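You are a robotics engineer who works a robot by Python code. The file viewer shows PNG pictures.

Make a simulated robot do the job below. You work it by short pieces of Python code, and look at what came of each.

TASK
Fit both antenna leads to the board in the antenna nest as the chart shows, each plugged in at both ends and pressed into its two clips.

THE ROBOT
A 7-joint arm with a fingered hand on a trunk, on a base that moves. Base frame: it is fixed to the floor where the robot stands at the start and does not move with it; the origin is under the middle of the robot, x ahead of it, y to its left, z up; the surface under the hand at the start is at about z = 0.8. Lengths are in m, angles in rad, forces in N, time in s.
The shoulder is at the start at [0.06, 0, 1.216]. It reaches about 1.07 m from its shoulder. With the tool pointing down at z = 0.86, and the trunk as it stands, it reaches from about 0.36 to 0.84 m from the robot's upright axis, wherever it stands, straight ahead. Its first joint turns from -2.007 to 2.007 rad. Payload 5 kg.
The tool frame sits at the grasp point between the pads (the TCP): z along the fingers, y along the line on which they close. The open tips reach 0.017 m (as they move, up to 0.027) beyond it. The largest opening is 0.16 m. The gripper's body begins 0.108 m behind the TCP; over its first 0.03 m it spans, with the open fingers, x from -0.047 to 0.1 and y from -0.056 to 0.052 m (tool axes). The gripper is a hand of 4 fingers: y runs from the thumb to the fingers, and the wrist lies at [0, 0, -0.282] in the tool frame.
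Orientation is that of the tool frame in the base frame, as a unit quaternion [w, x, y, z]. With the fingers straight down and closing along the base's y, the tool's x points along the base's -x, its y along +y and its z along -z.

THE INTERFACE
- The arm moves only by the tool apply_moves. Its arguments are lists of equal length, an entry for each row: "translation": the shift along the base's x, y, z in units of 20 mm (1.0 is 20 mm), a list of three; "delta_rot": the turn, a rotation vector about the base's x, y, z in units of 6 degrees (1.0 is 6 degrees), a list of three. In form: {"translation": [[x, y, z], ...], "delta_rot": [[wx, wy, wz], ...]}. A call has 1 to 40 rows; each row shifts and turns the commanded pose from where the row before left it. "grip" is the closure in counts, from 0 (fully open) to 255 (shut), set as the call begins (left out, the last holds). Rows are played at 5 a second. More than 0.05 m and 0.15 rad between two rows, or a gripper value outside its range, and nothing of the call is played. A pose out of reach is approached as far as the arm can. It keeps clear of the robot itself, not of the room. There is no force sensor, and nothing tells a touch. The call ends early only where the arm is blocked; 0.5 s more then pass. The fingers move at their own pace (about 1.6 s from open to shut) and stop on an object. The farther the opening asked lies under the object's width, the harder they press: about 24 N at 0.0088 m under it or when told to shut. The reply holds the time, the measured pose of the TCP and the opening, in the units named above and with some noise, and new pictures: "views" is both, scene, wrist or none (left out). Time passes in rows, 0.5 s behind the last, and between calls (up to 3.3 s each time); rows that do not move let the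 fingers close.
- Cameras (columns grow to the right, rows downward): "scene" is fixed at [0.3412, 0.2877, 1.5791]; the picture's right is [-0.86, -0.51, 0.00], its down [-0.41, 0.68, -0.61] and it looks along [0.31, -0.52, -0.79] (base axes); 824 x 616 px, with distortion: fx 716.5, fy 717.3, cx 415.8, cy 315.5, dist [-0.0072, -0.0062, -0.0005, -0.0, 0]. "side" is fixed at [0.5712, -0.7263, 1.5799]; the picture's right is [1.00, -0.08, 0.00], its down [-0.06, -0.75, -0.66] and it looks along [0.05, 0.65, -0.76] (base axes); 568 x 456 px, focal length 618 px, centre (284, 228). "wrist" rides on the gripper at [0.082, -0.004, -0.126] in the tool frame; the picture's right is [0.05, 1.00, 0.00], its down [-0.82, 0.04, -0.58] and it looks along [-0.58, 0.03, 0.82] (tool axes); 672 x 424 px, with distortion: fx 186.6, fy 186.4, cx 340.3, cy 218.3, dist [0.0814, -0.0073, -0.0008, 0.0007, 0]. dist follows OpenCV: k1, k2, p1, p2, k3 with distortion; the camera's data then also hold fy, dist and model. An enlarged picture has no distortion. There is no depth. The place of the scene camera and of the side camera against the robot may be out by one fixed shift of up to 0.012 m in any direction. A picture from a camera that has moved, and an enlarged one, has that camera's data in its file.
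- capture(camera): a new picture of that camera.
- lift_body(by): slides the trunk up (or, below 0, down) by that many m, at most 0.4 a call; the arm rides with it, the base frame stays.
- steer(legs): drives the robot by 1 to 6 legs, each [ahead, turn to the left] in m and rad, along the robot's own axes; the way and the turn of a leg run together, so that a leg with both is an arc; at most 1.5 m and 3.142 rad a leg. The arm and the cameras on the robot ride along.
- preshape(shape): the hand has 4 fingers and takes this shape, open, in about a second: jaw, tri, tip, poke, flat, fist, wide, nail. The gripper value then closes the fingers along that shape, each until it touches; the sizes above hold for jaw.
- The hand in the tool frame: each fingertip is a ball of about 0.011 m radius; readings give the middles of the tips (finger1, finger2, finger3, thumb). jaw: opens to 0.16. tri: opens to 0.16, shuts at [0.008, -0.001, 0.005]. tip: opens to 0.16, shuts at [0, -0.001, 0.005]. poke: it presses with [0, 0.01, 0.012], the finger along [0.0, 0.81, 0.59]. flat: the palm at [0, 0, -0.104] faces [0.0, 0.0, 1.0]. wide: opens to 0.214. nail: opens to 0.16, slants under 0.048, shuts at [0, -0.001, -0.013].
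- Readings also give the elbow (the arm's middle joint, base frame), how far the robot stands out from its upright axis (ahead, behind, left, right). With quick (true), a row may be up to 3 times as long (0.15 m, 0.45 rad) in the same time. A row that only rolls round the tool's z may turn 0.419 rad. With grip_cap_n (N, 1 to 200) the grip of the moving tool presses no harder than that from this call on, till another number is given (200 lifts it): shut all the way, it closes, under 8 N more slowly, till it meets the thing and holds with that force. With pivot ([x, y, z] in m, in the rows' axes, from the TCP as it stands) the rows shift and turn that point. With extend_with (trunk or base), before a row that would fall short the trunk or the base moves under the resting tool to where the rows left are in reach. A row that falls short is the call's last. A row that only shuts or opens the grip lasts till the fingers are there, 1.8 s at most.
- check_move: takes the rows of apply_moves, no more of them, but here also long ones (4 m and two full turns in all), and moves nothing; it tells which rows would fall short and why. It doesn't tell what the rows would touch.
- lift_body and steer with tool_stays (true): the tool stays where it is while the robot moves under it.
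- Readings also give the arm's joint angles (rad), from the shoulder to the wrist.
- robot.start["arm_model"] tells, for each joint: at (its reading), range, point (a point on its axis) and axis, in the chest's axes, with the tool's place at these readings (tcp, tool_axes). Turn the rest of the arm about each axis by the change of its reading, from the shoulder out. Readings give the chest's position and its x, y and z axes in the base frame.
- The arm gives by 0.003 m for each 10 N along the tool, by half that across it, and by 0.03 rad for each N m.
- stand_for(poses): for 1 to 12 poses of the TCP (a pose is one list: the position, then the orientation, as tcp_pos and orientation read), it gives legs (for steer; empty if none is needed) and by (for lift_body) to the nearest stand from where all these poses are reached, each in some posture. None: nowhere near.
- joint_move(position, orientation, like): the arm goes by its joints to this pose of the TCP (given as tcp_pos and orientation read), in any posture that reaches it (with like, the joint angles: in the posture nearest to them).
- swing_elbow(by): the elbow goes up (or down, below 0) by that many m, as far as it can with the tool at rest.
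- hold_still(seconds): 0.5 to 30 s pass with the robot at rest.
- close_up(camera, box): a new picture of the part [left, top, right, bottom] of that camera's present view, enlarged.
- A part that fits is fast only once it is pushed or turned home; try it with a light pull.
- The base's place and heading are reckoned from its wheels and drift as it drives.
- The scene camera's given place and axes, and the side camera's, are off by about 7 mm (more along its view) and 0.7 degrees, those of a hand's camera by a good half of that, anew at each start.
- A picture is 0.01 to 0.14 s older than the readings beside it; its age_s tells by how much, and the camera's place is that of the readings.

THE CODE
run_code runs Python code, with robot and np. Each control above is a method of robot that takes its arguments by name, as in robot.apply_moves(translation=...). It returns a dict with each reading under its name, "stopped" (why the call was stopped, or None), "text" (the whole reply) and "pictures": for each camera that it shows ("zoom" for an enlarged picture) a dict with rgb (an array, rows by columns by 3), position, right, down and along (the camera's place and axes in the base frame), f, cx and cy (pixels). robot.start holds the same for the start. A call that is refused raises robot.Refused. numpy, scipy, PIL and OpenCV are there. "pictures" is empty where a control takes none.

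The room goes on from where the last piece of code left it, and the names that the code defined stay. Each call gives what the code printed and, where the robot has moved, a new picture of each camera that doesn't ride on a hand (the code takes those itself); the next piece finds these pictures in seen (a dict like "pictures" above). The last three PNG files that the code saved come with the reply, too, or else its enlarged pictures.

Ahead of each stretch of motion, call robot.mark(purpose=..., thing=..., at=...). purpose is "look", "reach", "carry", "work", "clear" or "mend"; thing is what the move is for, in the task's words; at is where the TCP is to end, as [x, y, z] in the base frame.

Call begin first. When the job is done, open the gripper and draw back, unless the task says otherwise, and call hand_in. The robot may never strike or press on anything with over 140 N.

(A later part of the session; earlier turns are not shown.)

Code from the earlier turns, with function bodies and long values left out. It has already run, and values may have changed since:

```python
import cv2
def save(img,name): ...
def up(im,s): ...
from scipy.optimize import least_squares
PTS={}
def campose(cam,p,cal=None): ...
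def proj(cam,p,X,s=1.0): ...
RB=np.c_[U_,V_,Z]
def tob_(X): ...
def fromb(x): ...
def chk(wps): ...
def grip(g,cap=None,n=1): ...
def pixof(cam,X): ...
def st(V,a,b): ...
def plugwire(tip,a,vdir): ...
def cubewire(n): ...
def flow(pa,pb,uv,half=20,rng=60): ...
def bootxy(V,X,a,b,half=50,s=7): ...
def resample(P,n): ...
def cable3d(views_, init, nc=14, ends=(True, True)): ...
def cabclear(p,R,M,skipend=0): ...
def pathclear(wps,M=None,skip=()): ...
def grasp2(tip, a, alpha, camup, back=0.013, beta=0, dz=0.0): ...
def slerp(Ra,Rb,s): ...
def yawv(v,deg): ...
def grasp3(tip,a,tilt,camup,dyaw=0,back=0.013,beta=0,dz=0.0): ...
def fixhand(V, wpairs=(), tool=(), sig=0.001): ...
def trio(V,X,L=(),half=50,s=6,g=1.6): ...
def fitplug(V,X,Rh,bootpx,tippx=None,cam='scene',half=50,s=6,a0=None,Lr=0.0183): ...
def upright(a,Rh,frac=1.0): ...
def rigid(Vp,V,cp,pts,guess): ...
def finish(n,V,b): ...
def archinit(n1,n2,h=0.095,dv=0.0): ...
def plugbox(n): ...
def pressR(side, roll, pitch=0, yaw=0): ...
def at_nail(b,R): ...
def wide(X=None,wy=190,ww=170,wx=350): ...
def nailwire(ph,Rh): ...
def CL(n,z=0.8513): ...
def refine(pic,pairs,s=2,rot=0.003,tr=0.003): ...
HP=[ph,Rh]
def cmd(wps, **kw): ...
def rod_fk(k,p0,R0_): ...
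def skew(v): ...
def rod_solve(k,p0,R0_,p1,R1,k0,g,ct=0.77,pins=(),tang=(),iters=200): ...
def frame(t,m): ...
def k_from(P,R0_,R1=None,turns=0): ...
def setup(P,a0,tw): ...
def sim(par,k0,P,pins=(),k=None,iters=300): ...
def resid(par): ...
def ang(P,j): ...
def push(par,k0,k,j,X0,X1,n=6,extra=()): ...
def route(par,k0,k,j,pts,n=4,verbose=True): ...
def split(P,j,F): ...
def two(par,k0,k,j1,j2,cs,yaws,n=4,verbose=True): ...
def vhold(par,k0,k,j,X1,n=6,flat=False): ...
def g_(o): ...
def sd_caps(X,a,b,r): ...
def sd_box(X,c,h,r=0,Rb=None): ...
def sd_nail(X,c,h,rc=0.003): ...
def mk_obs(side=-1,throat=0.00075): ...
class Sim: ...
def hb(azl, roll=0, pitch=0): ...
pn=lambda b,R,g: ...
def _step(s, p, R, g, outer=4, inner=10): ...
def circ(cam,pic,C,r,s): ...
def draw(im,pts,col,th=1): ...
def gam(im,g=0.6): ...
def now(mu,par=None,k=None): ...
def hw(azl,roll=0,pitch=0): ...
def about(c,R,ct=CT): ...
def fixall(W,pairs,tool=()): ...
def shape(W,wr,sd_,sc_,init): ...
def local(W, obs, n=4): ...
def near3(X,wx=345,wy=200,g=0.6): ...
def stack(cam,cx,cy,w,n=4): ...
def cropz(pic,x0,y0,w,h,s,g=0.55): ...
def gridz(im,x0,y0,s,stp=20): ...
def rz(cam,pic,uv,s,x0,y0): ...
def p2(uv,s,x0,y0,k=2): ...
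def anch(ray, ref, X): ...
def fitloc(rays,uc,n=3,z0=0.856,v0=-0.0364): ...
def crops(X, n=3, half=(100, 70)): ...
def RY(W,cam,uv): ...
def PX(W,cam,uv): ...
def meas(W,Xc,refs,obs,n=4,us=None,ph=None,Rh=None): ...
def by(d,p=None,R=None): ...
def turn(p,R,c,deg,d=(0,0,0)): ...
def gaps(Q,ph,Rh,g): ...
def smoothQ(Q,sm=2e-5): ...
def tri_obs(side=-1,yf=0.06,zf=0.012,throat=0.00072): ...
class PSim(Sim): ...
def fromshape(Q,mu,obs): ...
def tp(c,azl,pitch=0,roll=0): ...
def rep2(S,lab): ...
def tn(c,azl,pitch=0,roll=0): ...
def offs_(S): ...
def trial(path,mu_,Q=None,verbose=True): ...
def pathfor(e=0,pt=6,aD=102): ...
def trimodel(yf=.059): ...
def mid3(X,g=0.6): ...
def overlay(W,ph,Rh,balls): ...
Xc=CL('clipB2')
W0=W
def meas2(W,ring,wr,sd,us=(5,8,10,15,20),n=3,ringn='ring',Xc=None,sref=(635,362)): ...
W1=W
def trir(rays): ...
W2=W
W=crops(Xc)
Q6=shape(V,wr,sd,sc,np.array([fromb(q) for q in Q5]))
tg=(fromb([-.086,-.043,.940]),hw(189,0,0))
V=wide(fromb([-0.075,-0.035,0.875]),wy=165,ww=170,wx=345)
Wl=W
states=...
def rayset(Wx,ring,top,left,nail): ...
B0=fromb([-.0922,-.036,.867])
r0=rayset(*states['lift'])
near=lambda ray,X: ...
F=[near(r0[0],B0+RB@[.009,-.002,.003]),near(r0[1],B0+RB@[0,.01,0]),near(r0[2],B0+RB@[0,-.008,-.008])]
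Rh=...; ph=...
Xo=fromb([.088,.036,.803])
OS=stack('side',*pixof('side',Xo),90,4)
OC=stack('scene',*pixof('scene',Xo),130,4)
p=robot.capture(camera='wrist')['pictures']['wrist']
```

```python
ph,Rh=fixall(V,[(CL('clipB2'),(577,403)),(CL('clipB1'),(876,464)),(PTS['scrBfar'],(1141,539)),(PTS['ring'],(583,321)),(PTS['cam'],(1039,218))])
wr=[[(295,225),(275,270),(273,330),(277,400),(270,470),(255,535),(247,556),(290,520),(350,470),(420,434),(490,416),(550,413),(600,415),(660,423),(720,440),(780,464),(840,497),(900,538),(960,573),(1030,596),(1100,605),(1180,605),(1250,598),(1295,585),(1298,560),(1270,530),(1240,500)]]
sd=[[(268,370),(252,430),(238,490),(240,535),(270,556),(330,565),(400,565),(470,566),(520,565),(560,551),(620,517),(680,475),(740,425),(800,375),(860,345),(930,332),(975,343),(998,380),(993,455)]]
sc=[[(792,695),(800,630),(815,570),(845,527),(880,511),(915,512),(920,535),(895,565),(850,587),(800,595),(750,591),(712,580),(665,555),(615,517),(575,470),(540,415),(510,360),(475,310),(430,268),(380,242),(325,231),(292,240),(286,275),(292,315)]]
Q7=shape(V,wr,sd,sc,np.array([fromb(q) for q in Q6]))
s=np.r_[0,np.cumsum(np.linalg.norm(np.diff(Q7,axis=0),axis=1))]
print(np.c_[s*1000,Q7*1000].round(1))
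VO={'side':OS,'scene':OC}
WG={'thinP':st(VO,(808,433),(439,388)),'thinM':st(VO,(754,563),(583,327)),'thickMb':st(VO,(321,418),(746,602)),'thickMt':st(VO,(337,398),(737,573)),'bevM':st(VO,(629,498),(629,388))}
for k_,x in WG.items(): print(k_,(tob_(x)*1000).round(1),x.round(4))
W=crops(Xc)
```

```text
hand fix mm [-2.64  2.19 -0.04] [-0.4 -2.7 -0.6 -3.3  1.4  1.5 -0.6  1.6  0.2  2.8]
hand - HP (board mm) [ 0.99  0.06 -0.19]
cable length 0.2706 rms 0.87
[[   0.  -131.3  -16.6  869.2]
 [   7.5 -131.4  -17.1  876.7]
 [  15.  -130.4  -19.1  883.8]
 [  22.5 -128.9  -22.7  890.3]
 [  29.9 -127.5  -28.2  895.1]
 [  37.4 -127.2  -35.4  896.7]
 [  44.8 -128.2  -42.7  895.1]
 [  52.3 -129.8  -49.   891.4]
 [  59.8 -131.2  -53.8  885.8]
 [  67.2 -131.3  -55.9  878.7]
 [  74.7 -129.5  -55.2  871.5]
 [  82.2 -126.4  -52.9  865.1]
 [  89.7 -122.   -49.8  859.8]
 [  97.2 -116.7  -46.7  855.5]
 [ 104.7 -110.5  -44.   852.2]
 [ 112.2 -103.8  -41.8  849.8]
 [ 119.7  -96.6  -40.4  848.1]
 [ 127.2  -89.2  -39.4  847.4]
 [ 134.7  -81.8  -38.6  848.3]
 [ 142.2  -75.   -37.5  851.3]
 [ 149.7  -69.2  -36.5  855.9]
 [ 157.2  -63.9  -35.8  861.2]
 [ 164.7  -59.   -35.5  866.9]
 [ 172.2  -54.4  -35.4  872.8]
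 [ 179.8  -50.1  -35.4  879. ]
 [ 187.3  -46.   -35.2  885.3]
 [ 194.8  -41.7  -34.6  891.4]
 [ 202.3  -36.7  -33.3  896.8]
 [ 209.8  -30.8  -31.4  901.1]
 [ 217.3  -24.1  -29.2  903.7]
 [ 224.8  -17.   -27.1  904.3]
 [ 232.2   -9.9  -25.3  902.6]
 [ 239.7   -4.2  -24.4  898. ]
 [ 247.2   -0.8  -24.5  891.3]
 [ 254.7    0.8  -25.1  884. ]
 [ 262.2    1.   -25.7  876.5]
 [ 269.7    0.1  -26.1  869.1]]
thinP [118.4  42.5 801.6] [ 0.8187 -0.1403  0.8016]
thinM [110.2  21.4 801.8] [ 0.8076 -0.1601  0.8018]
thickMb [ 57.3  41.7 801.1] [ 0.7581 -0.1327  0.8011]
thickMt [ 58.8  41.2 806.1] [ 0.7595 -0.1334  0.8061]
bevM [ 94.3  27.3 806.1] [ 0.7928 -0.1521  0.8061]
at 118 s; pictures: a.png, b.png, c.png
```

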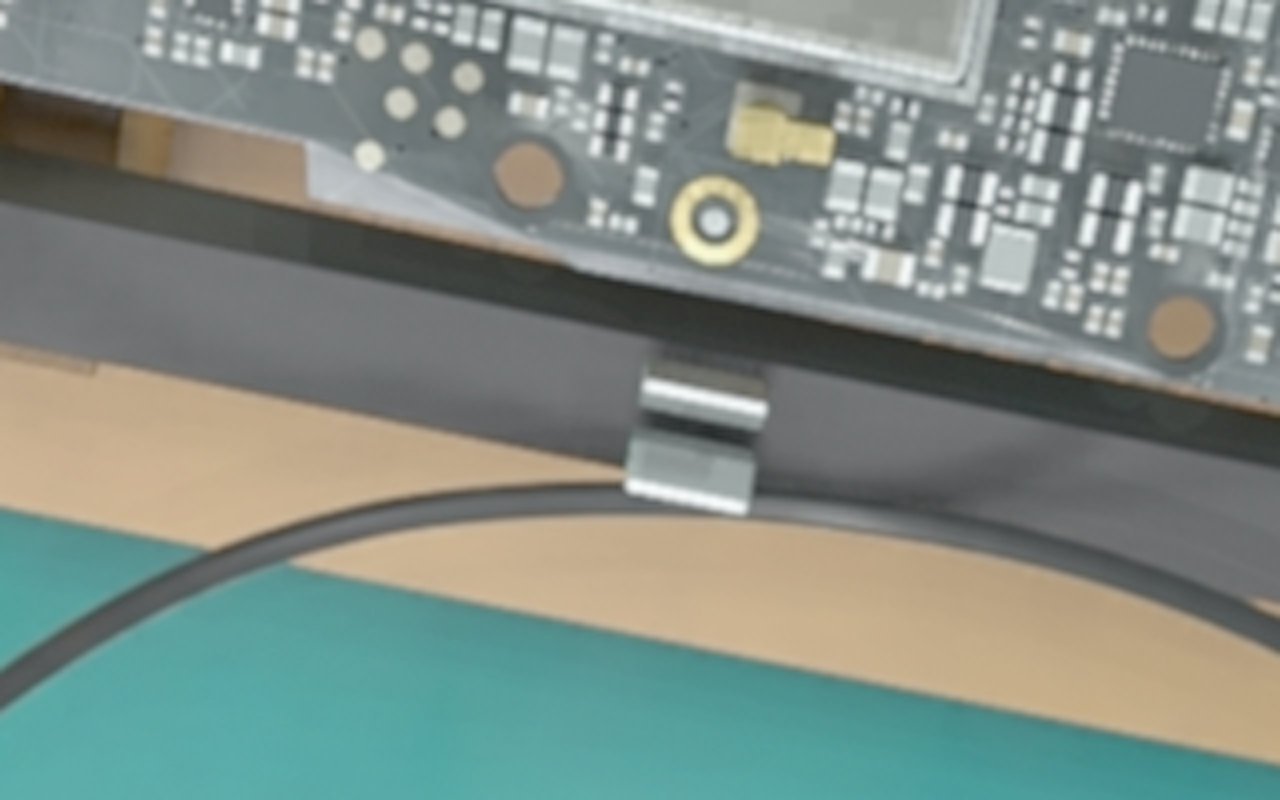

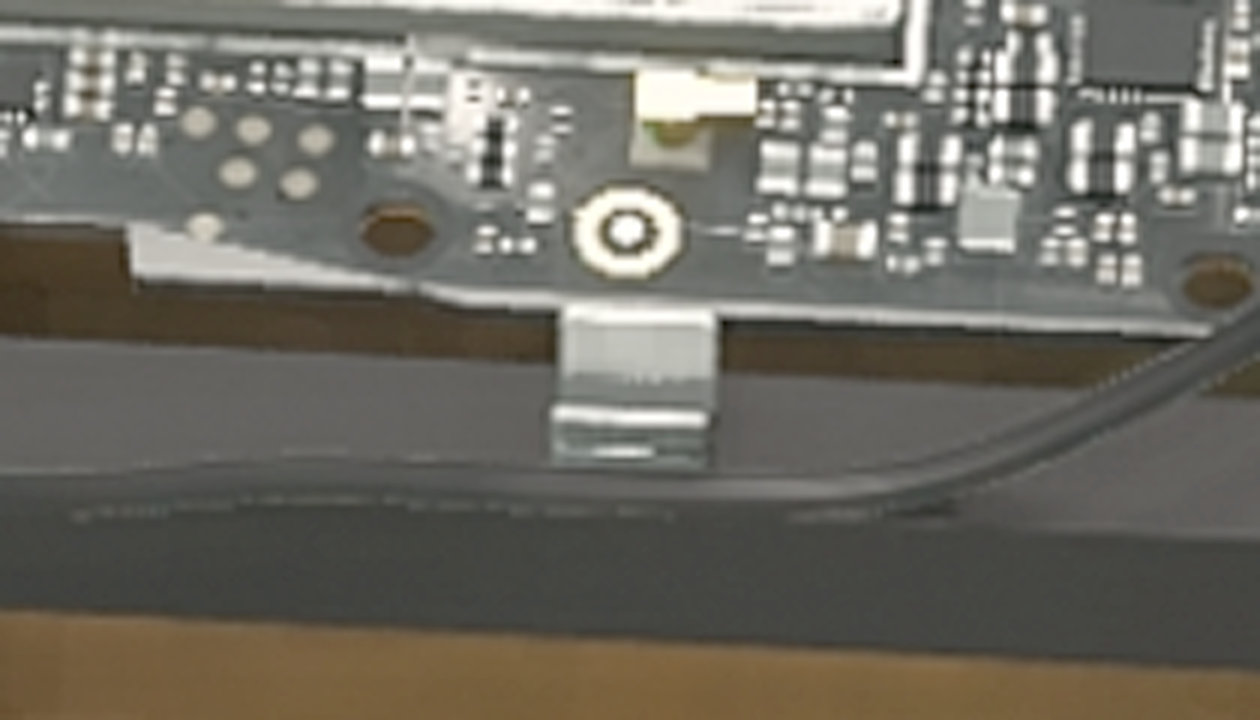

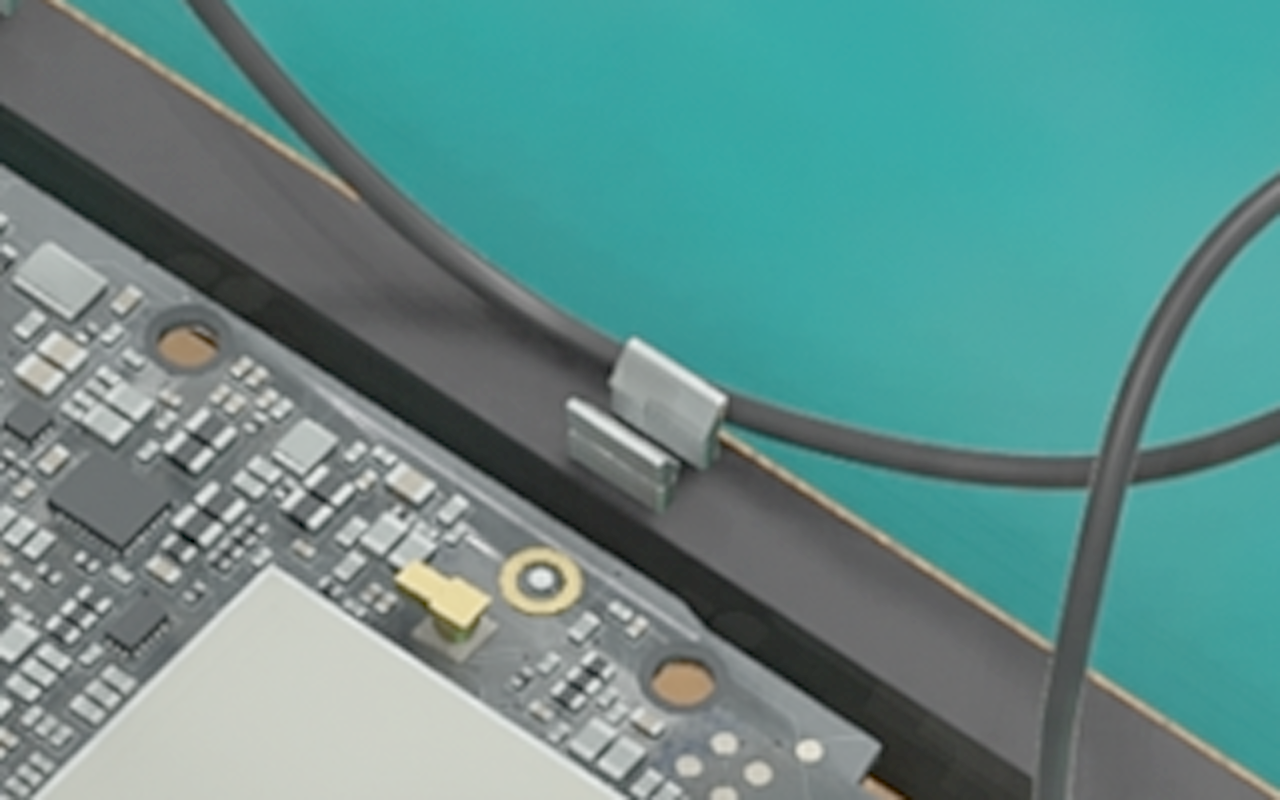

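```python
PC=np.array([0,-.0015,.005])
R1=hw(91,0,0)
tg=about([-54.4,-35.4,872.8],R1,PC)
wps=[about([-56,-35.4,930],hw(100,0,0),PC),about([-54.4,-35.4,905],R1,PC),tg]
robot.mark(purpose='mend',thing='black lead into its near clip',at=tg[0].round(4).tolist())
r=cmd(wps,vmax=0.012,wmax=0.13,grip=217)
Xp=fromb([-.072,-.036,.862])
V=mid3(Xp)
```

```text
t 122.8 stopped None tcp [0.6364, -0.197, 0.8769] q [-0.001, 0.998, -0.059, 0.001] open 0.0247 
 tips [[0.0304, 0.119, -0.0105], [0.0, 0.0235, 0.0062], [-0.0298, 0.1236, -0.0143], [-0.0002, -0.024, 0.0047]] 
 joints [0.03, 0.932, -0.426, 1.552, 0.264, 0.897, 0.787] chest [-0.0006, 0.0, 1.2156]
at 123 s; pictures: scene, side, a.png, b.png, c.png
```

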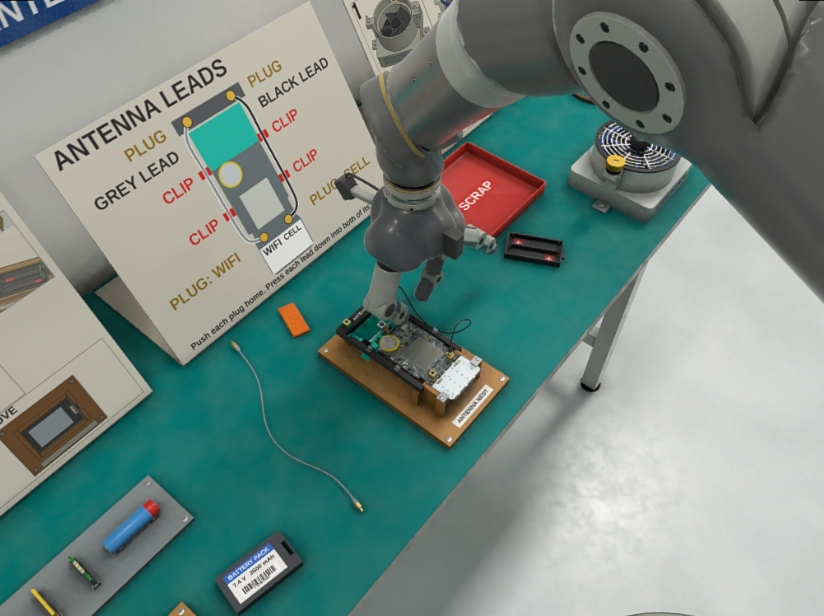

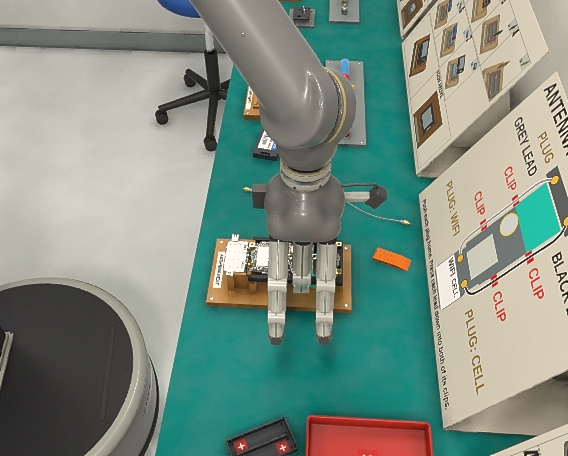

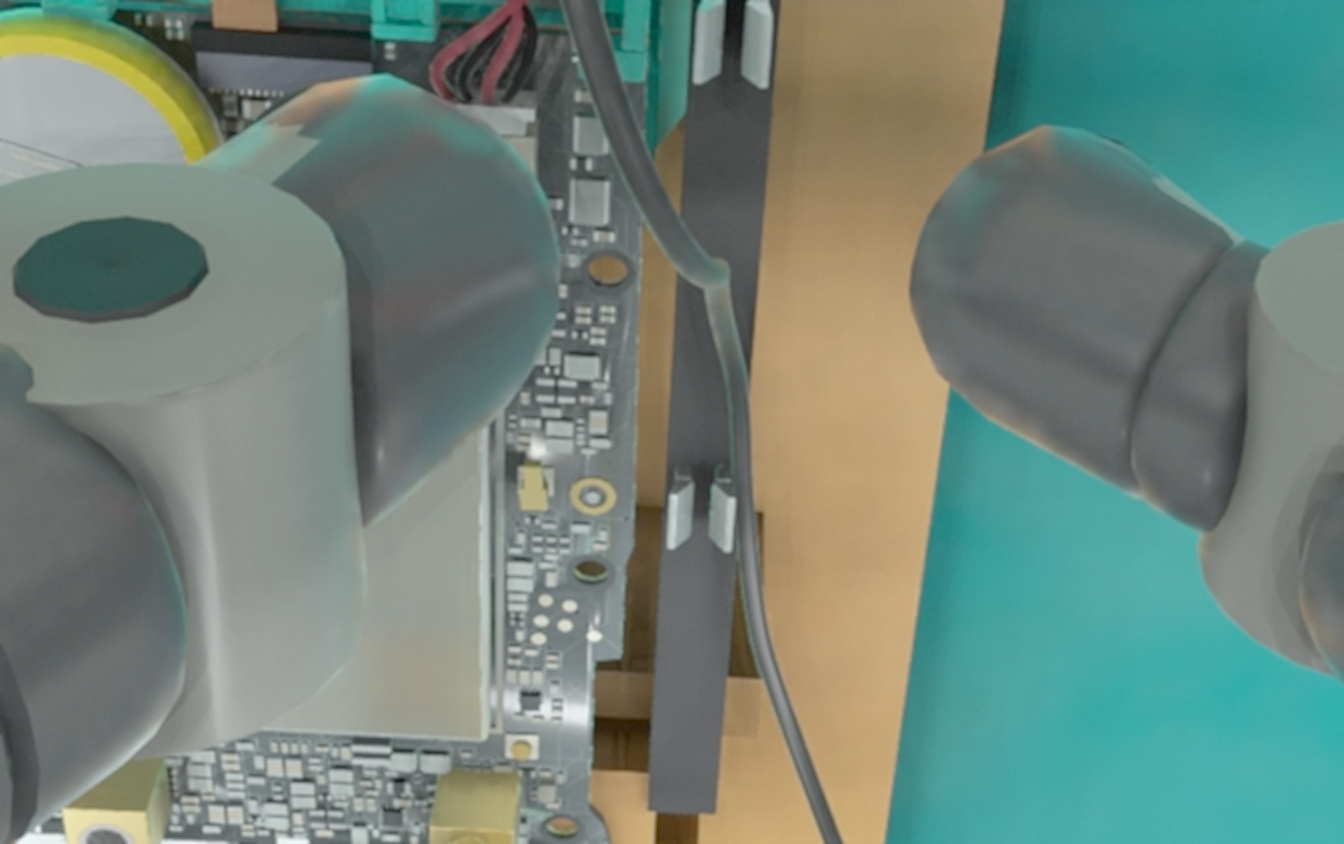

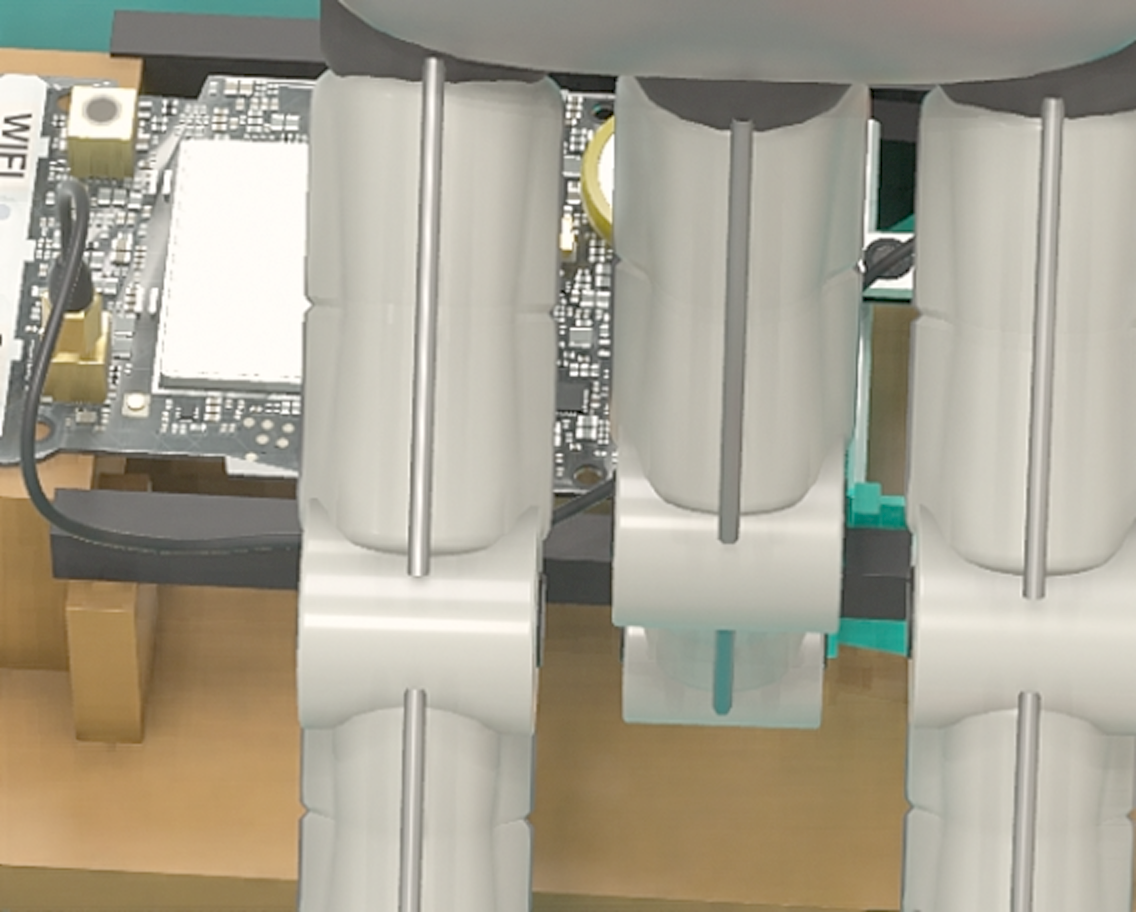

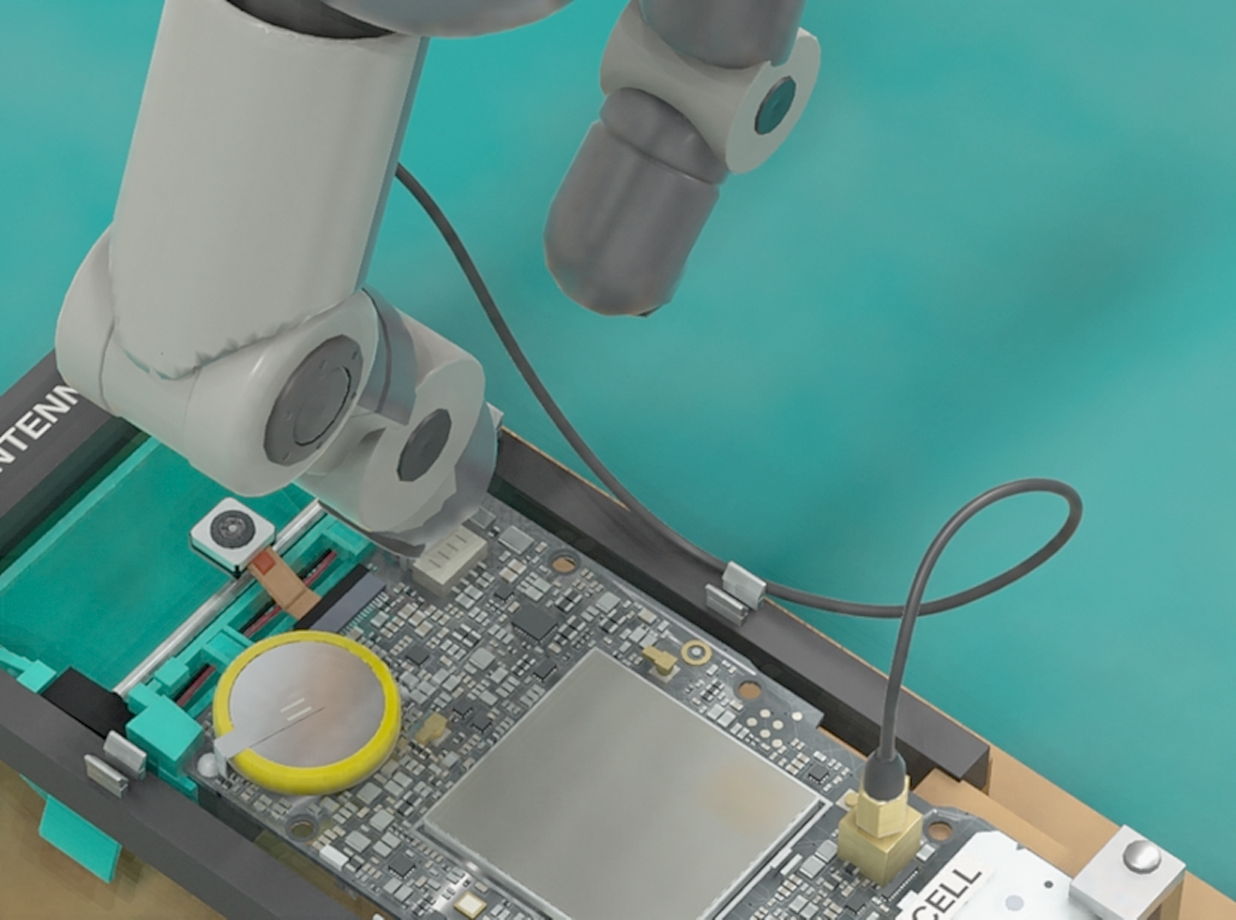

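```python
def wzoom(X,hw_=40,hh=40,s=10,n=8,g=0.6):
    pic=robot.capture(camera='wrist')['pictures']['wrist'];oo,R=campose('wrist',pic);v=(np.array(X)-oo)@R
    u=cv2.projectPoints(v[None],np.zeros(3),np.zeros(3),np.array([[pic['f'],0,pic['cx']],[0,pic['fy'],pic['cy']],[0,0,1]]),pic['dist'])[0][0,0]
    P=stack('wrist',u[0],u[1],112,n);c=proj('wrist',P,X)[0];x0,y0=int(c[0]-hw_),int(c[1]-hh)
    return cropz(P,x0,y0,2*hw_,2*hh,s,g),P,(s,x0,y0)
a,_,_=wzoom(CL('clipB1',0.849));b,_,_=wzoom(CL('clipB2',0.849));save(np.hstack([a,b]),'a')
```

```text
at 123 s; pictures: a.png
```

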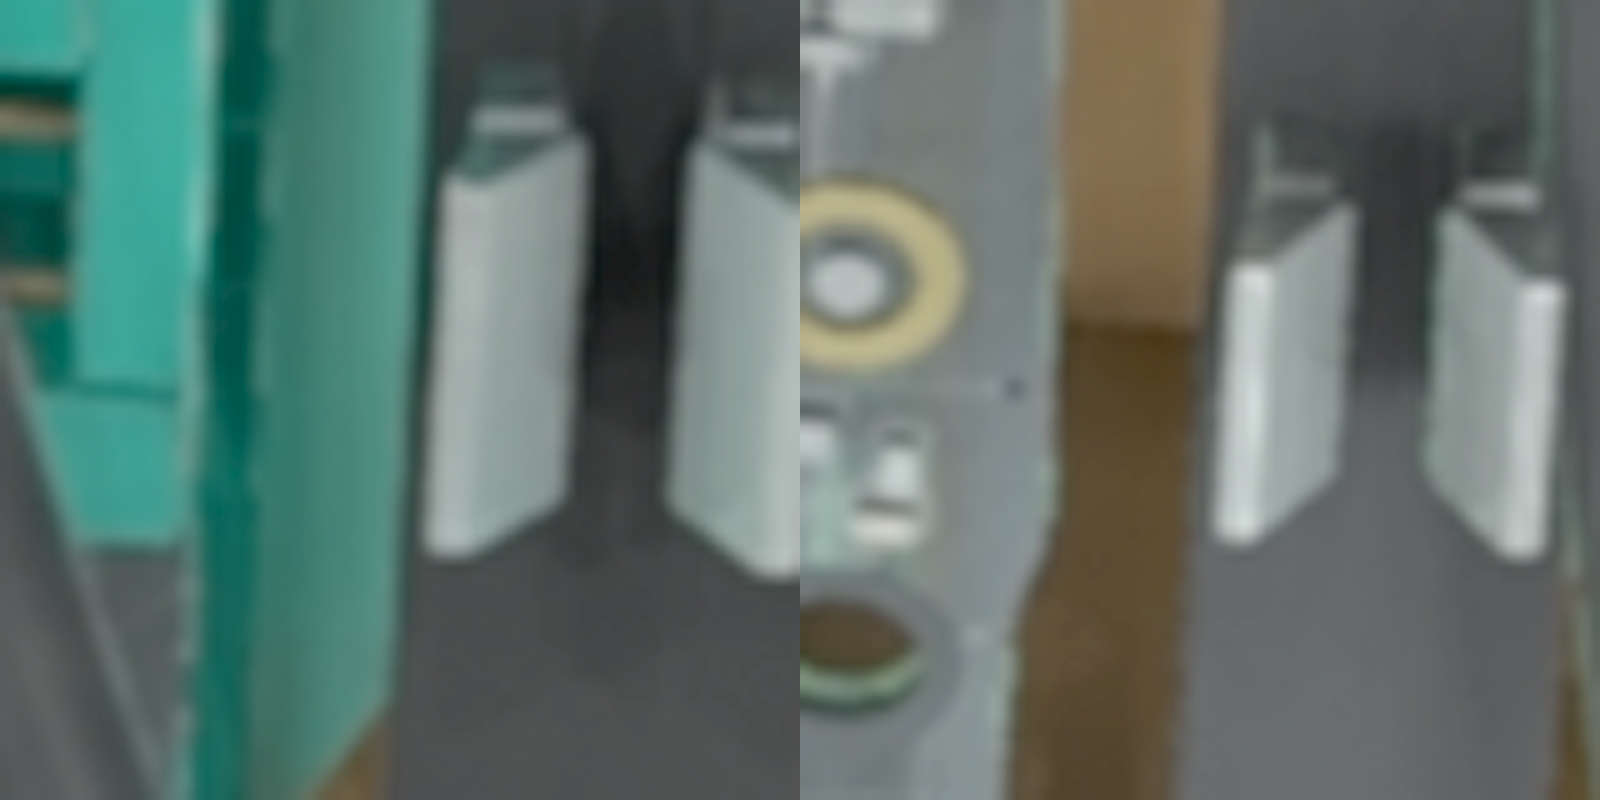

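```python
r=grip(255,5)
tg=by([0,3.0,8.0])
robot.mark(purpose='carry',thing='black lead into its near clip',at=tg[0].round(4).tolist())
r=cmd([by([0,-0.5,5.5]),by([0,0.5,8.0]),tg],vmax=0.003)
W=crops(Xc)
```

```text
t 124.2 stopped None tcp [0.6362, -0.1969, 0.8772] q [-0.001, 0.998, -0.059, 0.001] open 0.0 
 tips [[0.0304, 0.119, -0.0105], [0.0003, 0.0087, 0.0087], [-0.0298, 0.1236, -0.0143], [0.0001, -0.0129, 0.0062]] 
 joints [0.03, 0.93, -0.426, 1.552, 0.264, 0.895, 0.787] chest [-0.0008, 0.0, 1.2156]
t 125.7 stopped None tcp [0.6391, -0.1939, 0.8857] q [-0.001, 0.998, -0.059, 0.001] open 0.0 
 tips [[0.0298, 0.0995, 0.0015], [-0.0001, 0.0074, 0.0085], [-0.0299, 0.0997, 0.0017], [0.0004, -0.0127, 0.0048]] 
 joints [0.021, 0.915, -0.433, 1.557, 0.253, 0.908, 0.791] chest [-0.0008, 0.0001, 1.2156]
at 126 s; pictures: scene, side, a.png, b.png, c.png
```

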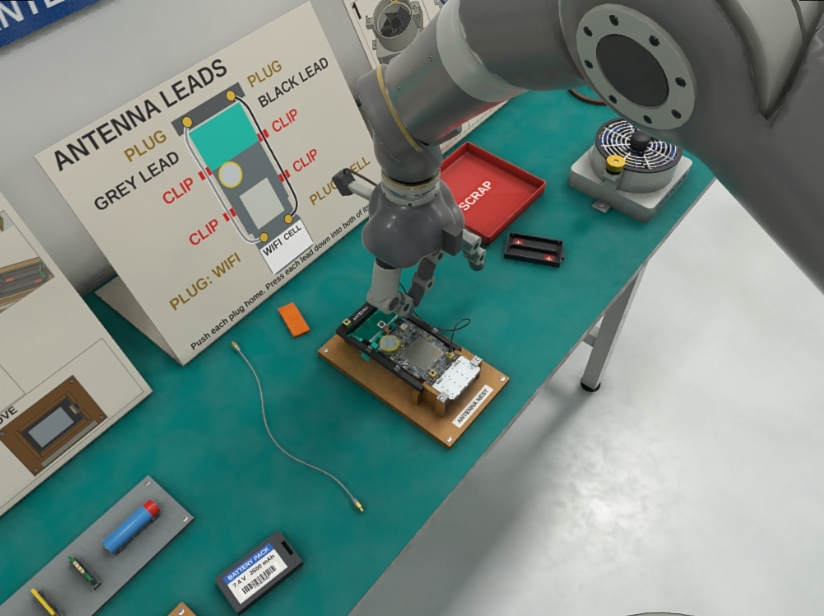

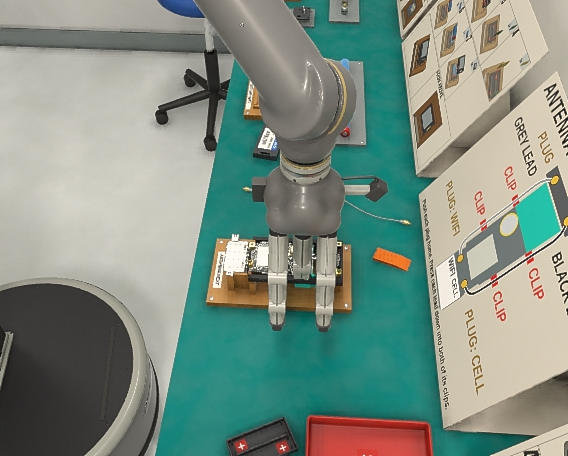

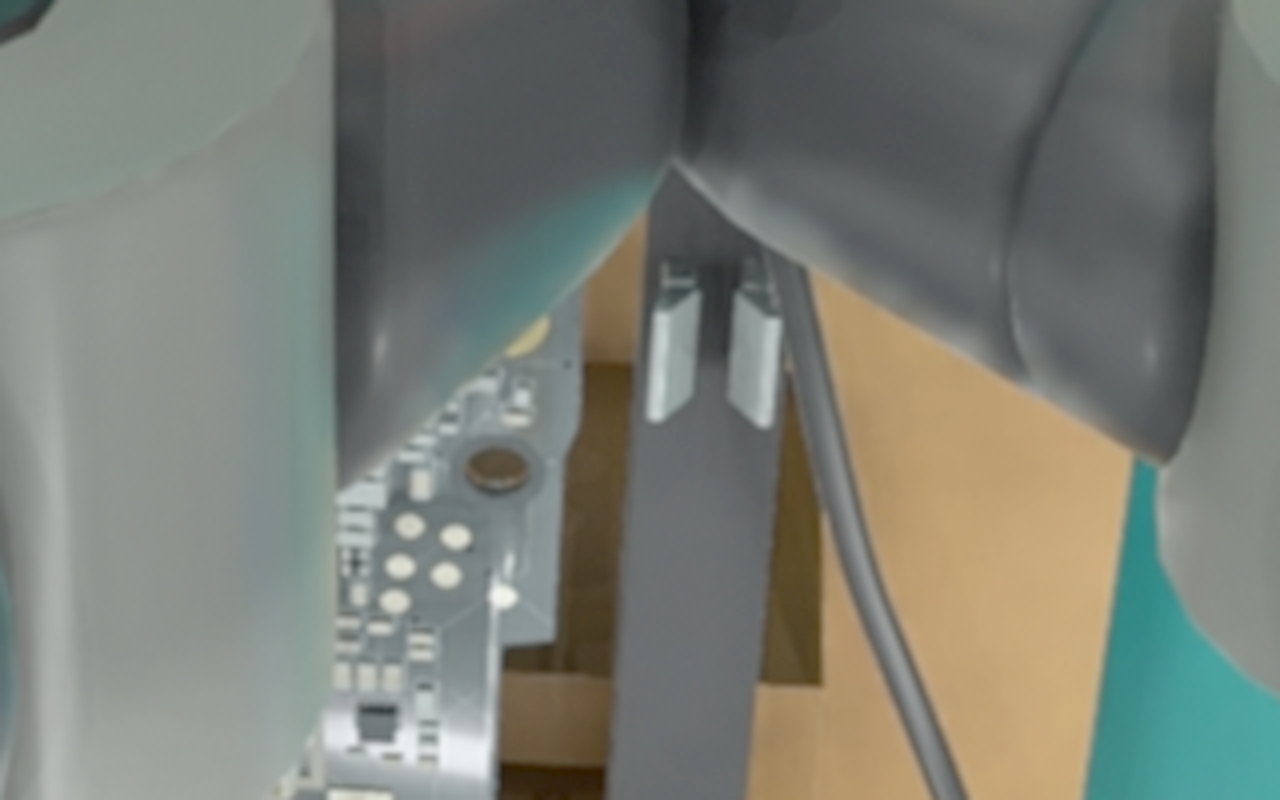

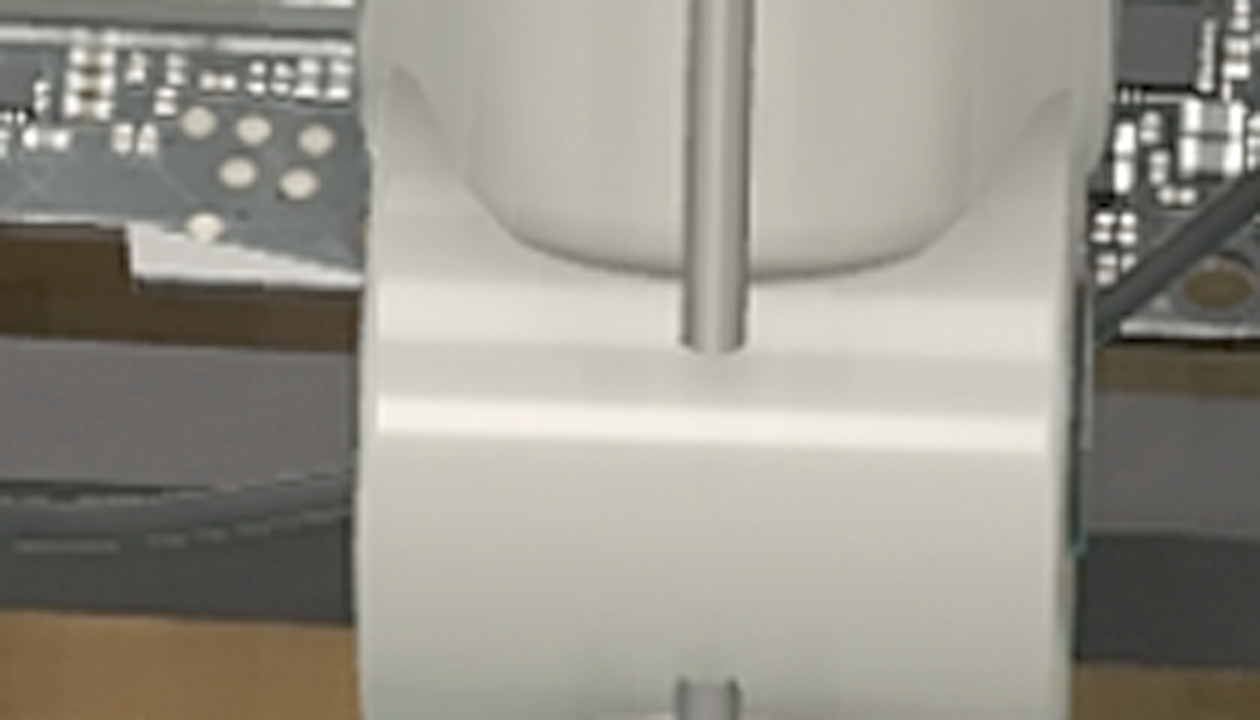

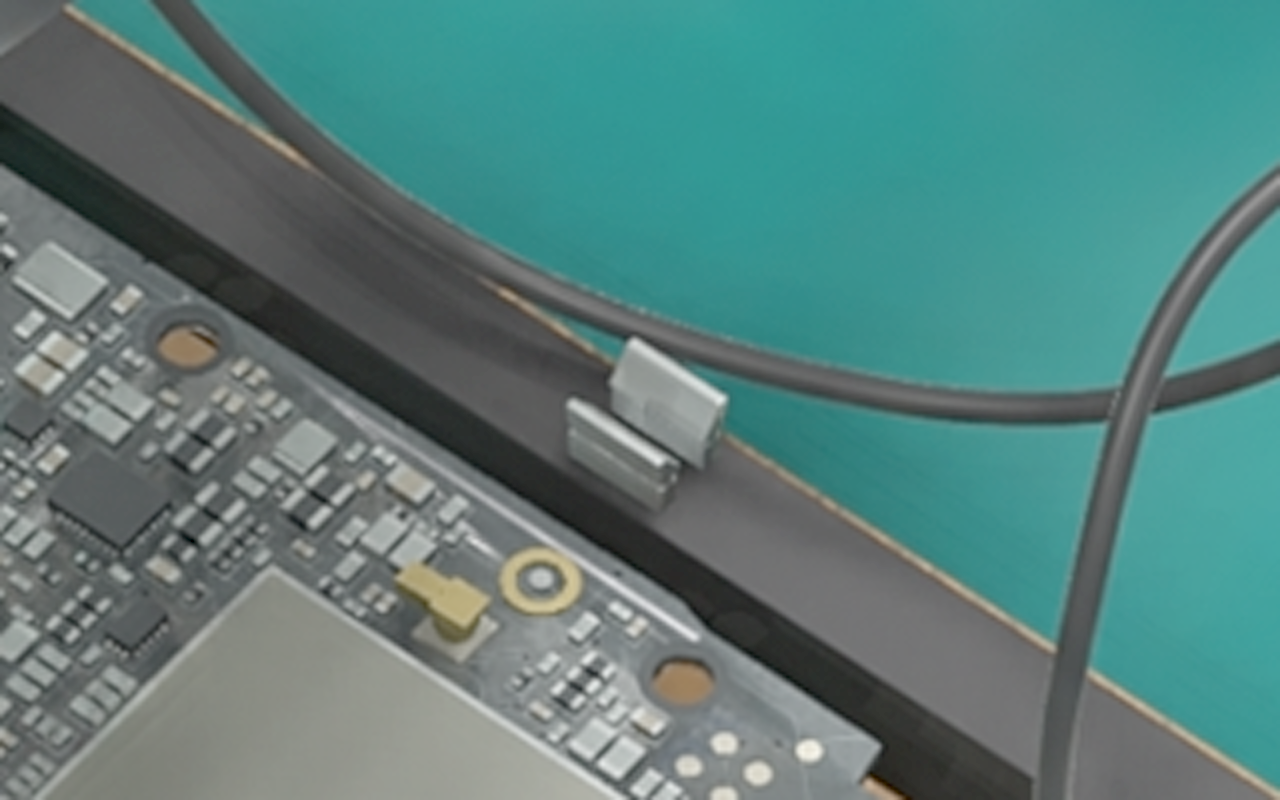

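```python
cf=meas(W,Xc,{'wrist':(713,368),'scene':(651,400)},{'wrist':[(785,260),(805,350),(835,470),(875,600),(920,720),(950,795)],'scene':[(420,240),(520,285),(620,325),(720,360),(820,385),(920,400),(1020,408)]},n=3,us=[-15,-10,-3,0,3,10])
V=mid3(fromb([-.06,-.036,.87]))
```

```text
rms 0.53
-15 dv -9.6 z 853.5 
-10 dv -7.5 z 852.3 
-3 dv -5.1 z 851.1 
0 dv -4.2 z 850.7 
3 dv -3.4 z 850.5 
10 dv -1.9 z 850.3
at 126 s; pictures: a.png, b.png, c.png
```

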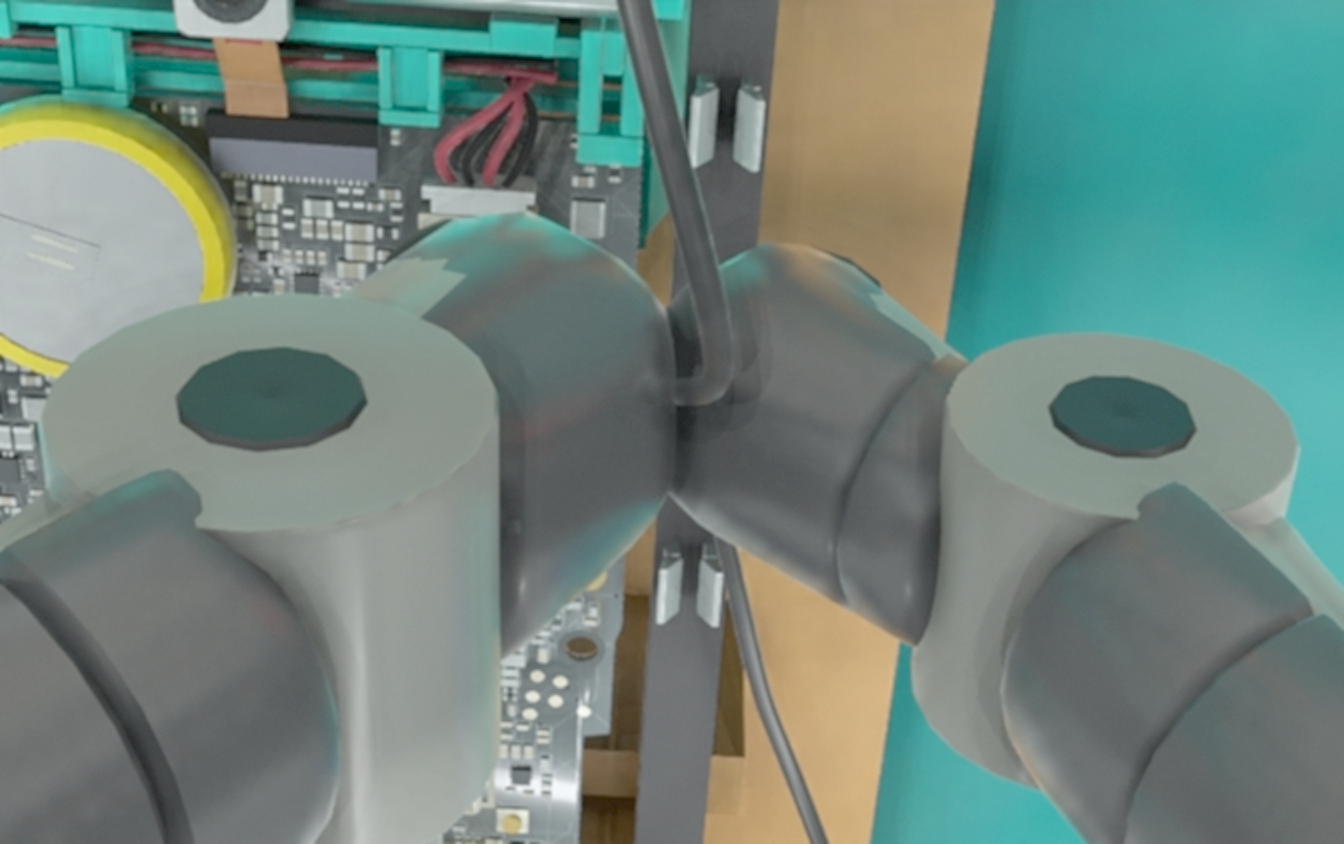

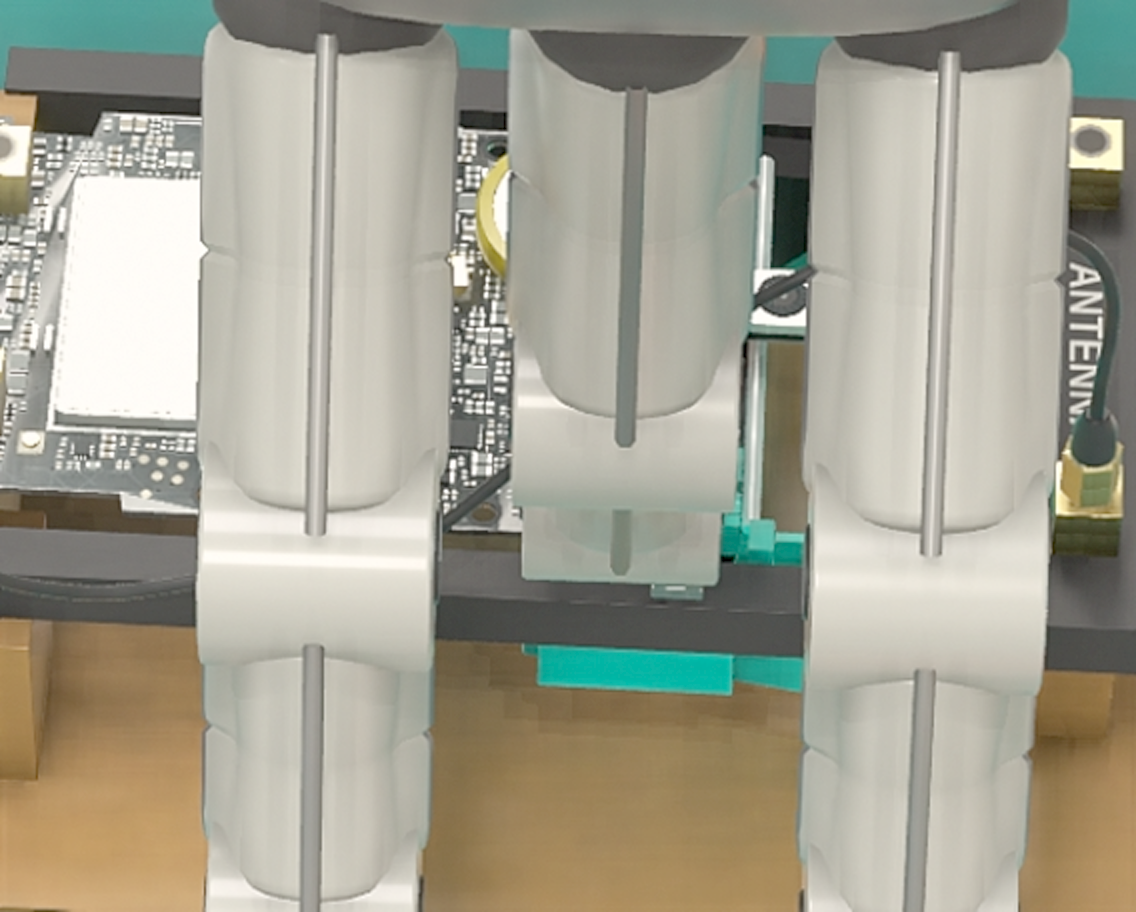

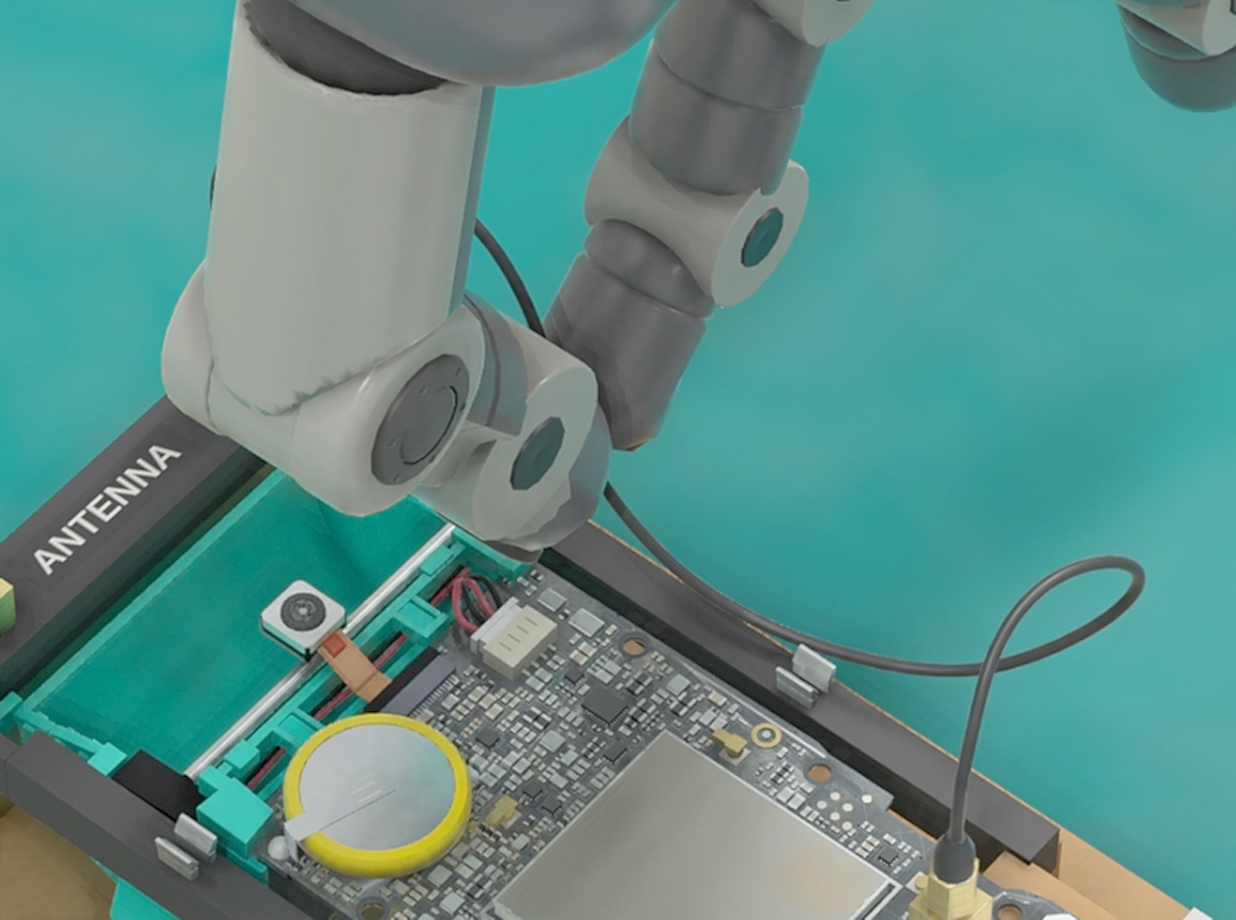

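```python
c0=tob_(HP[0]+HP[1]@PC)*1000;print(c0)
wps=[about(c0+[-1,-0.5,4.5],hw(91,0,-5),PC),about(c0+[-2,0.5,4.5],hw(80,0,-5),PC)]
r=cmd(wps,vmax=0.003,wmax=0.05)
W=crops(Xc)
```

```text
[-54.4 -32.4 880.8]
t 127.6 stopped None tcp [0.635, -0.1912, 0.8914] q [-0.007, 0.987, -0.154, -0.043] open 0.0 
 tips [[0.0298, 0.0995, 0.0015], [-0.0001, 0.0074, 0.0085], [-0.0299, 0.0997, 0.0017], [0.0004, -0.0127, 0.0048]] 
 joints [-0.007, 0.967, -0.494, 1.466, 0.216, 1.087, 0.937] chest [-0.0007, 0.0, 1.2156]
at 128 s; pictures: scene, side, a.png, b.png, c.png
```

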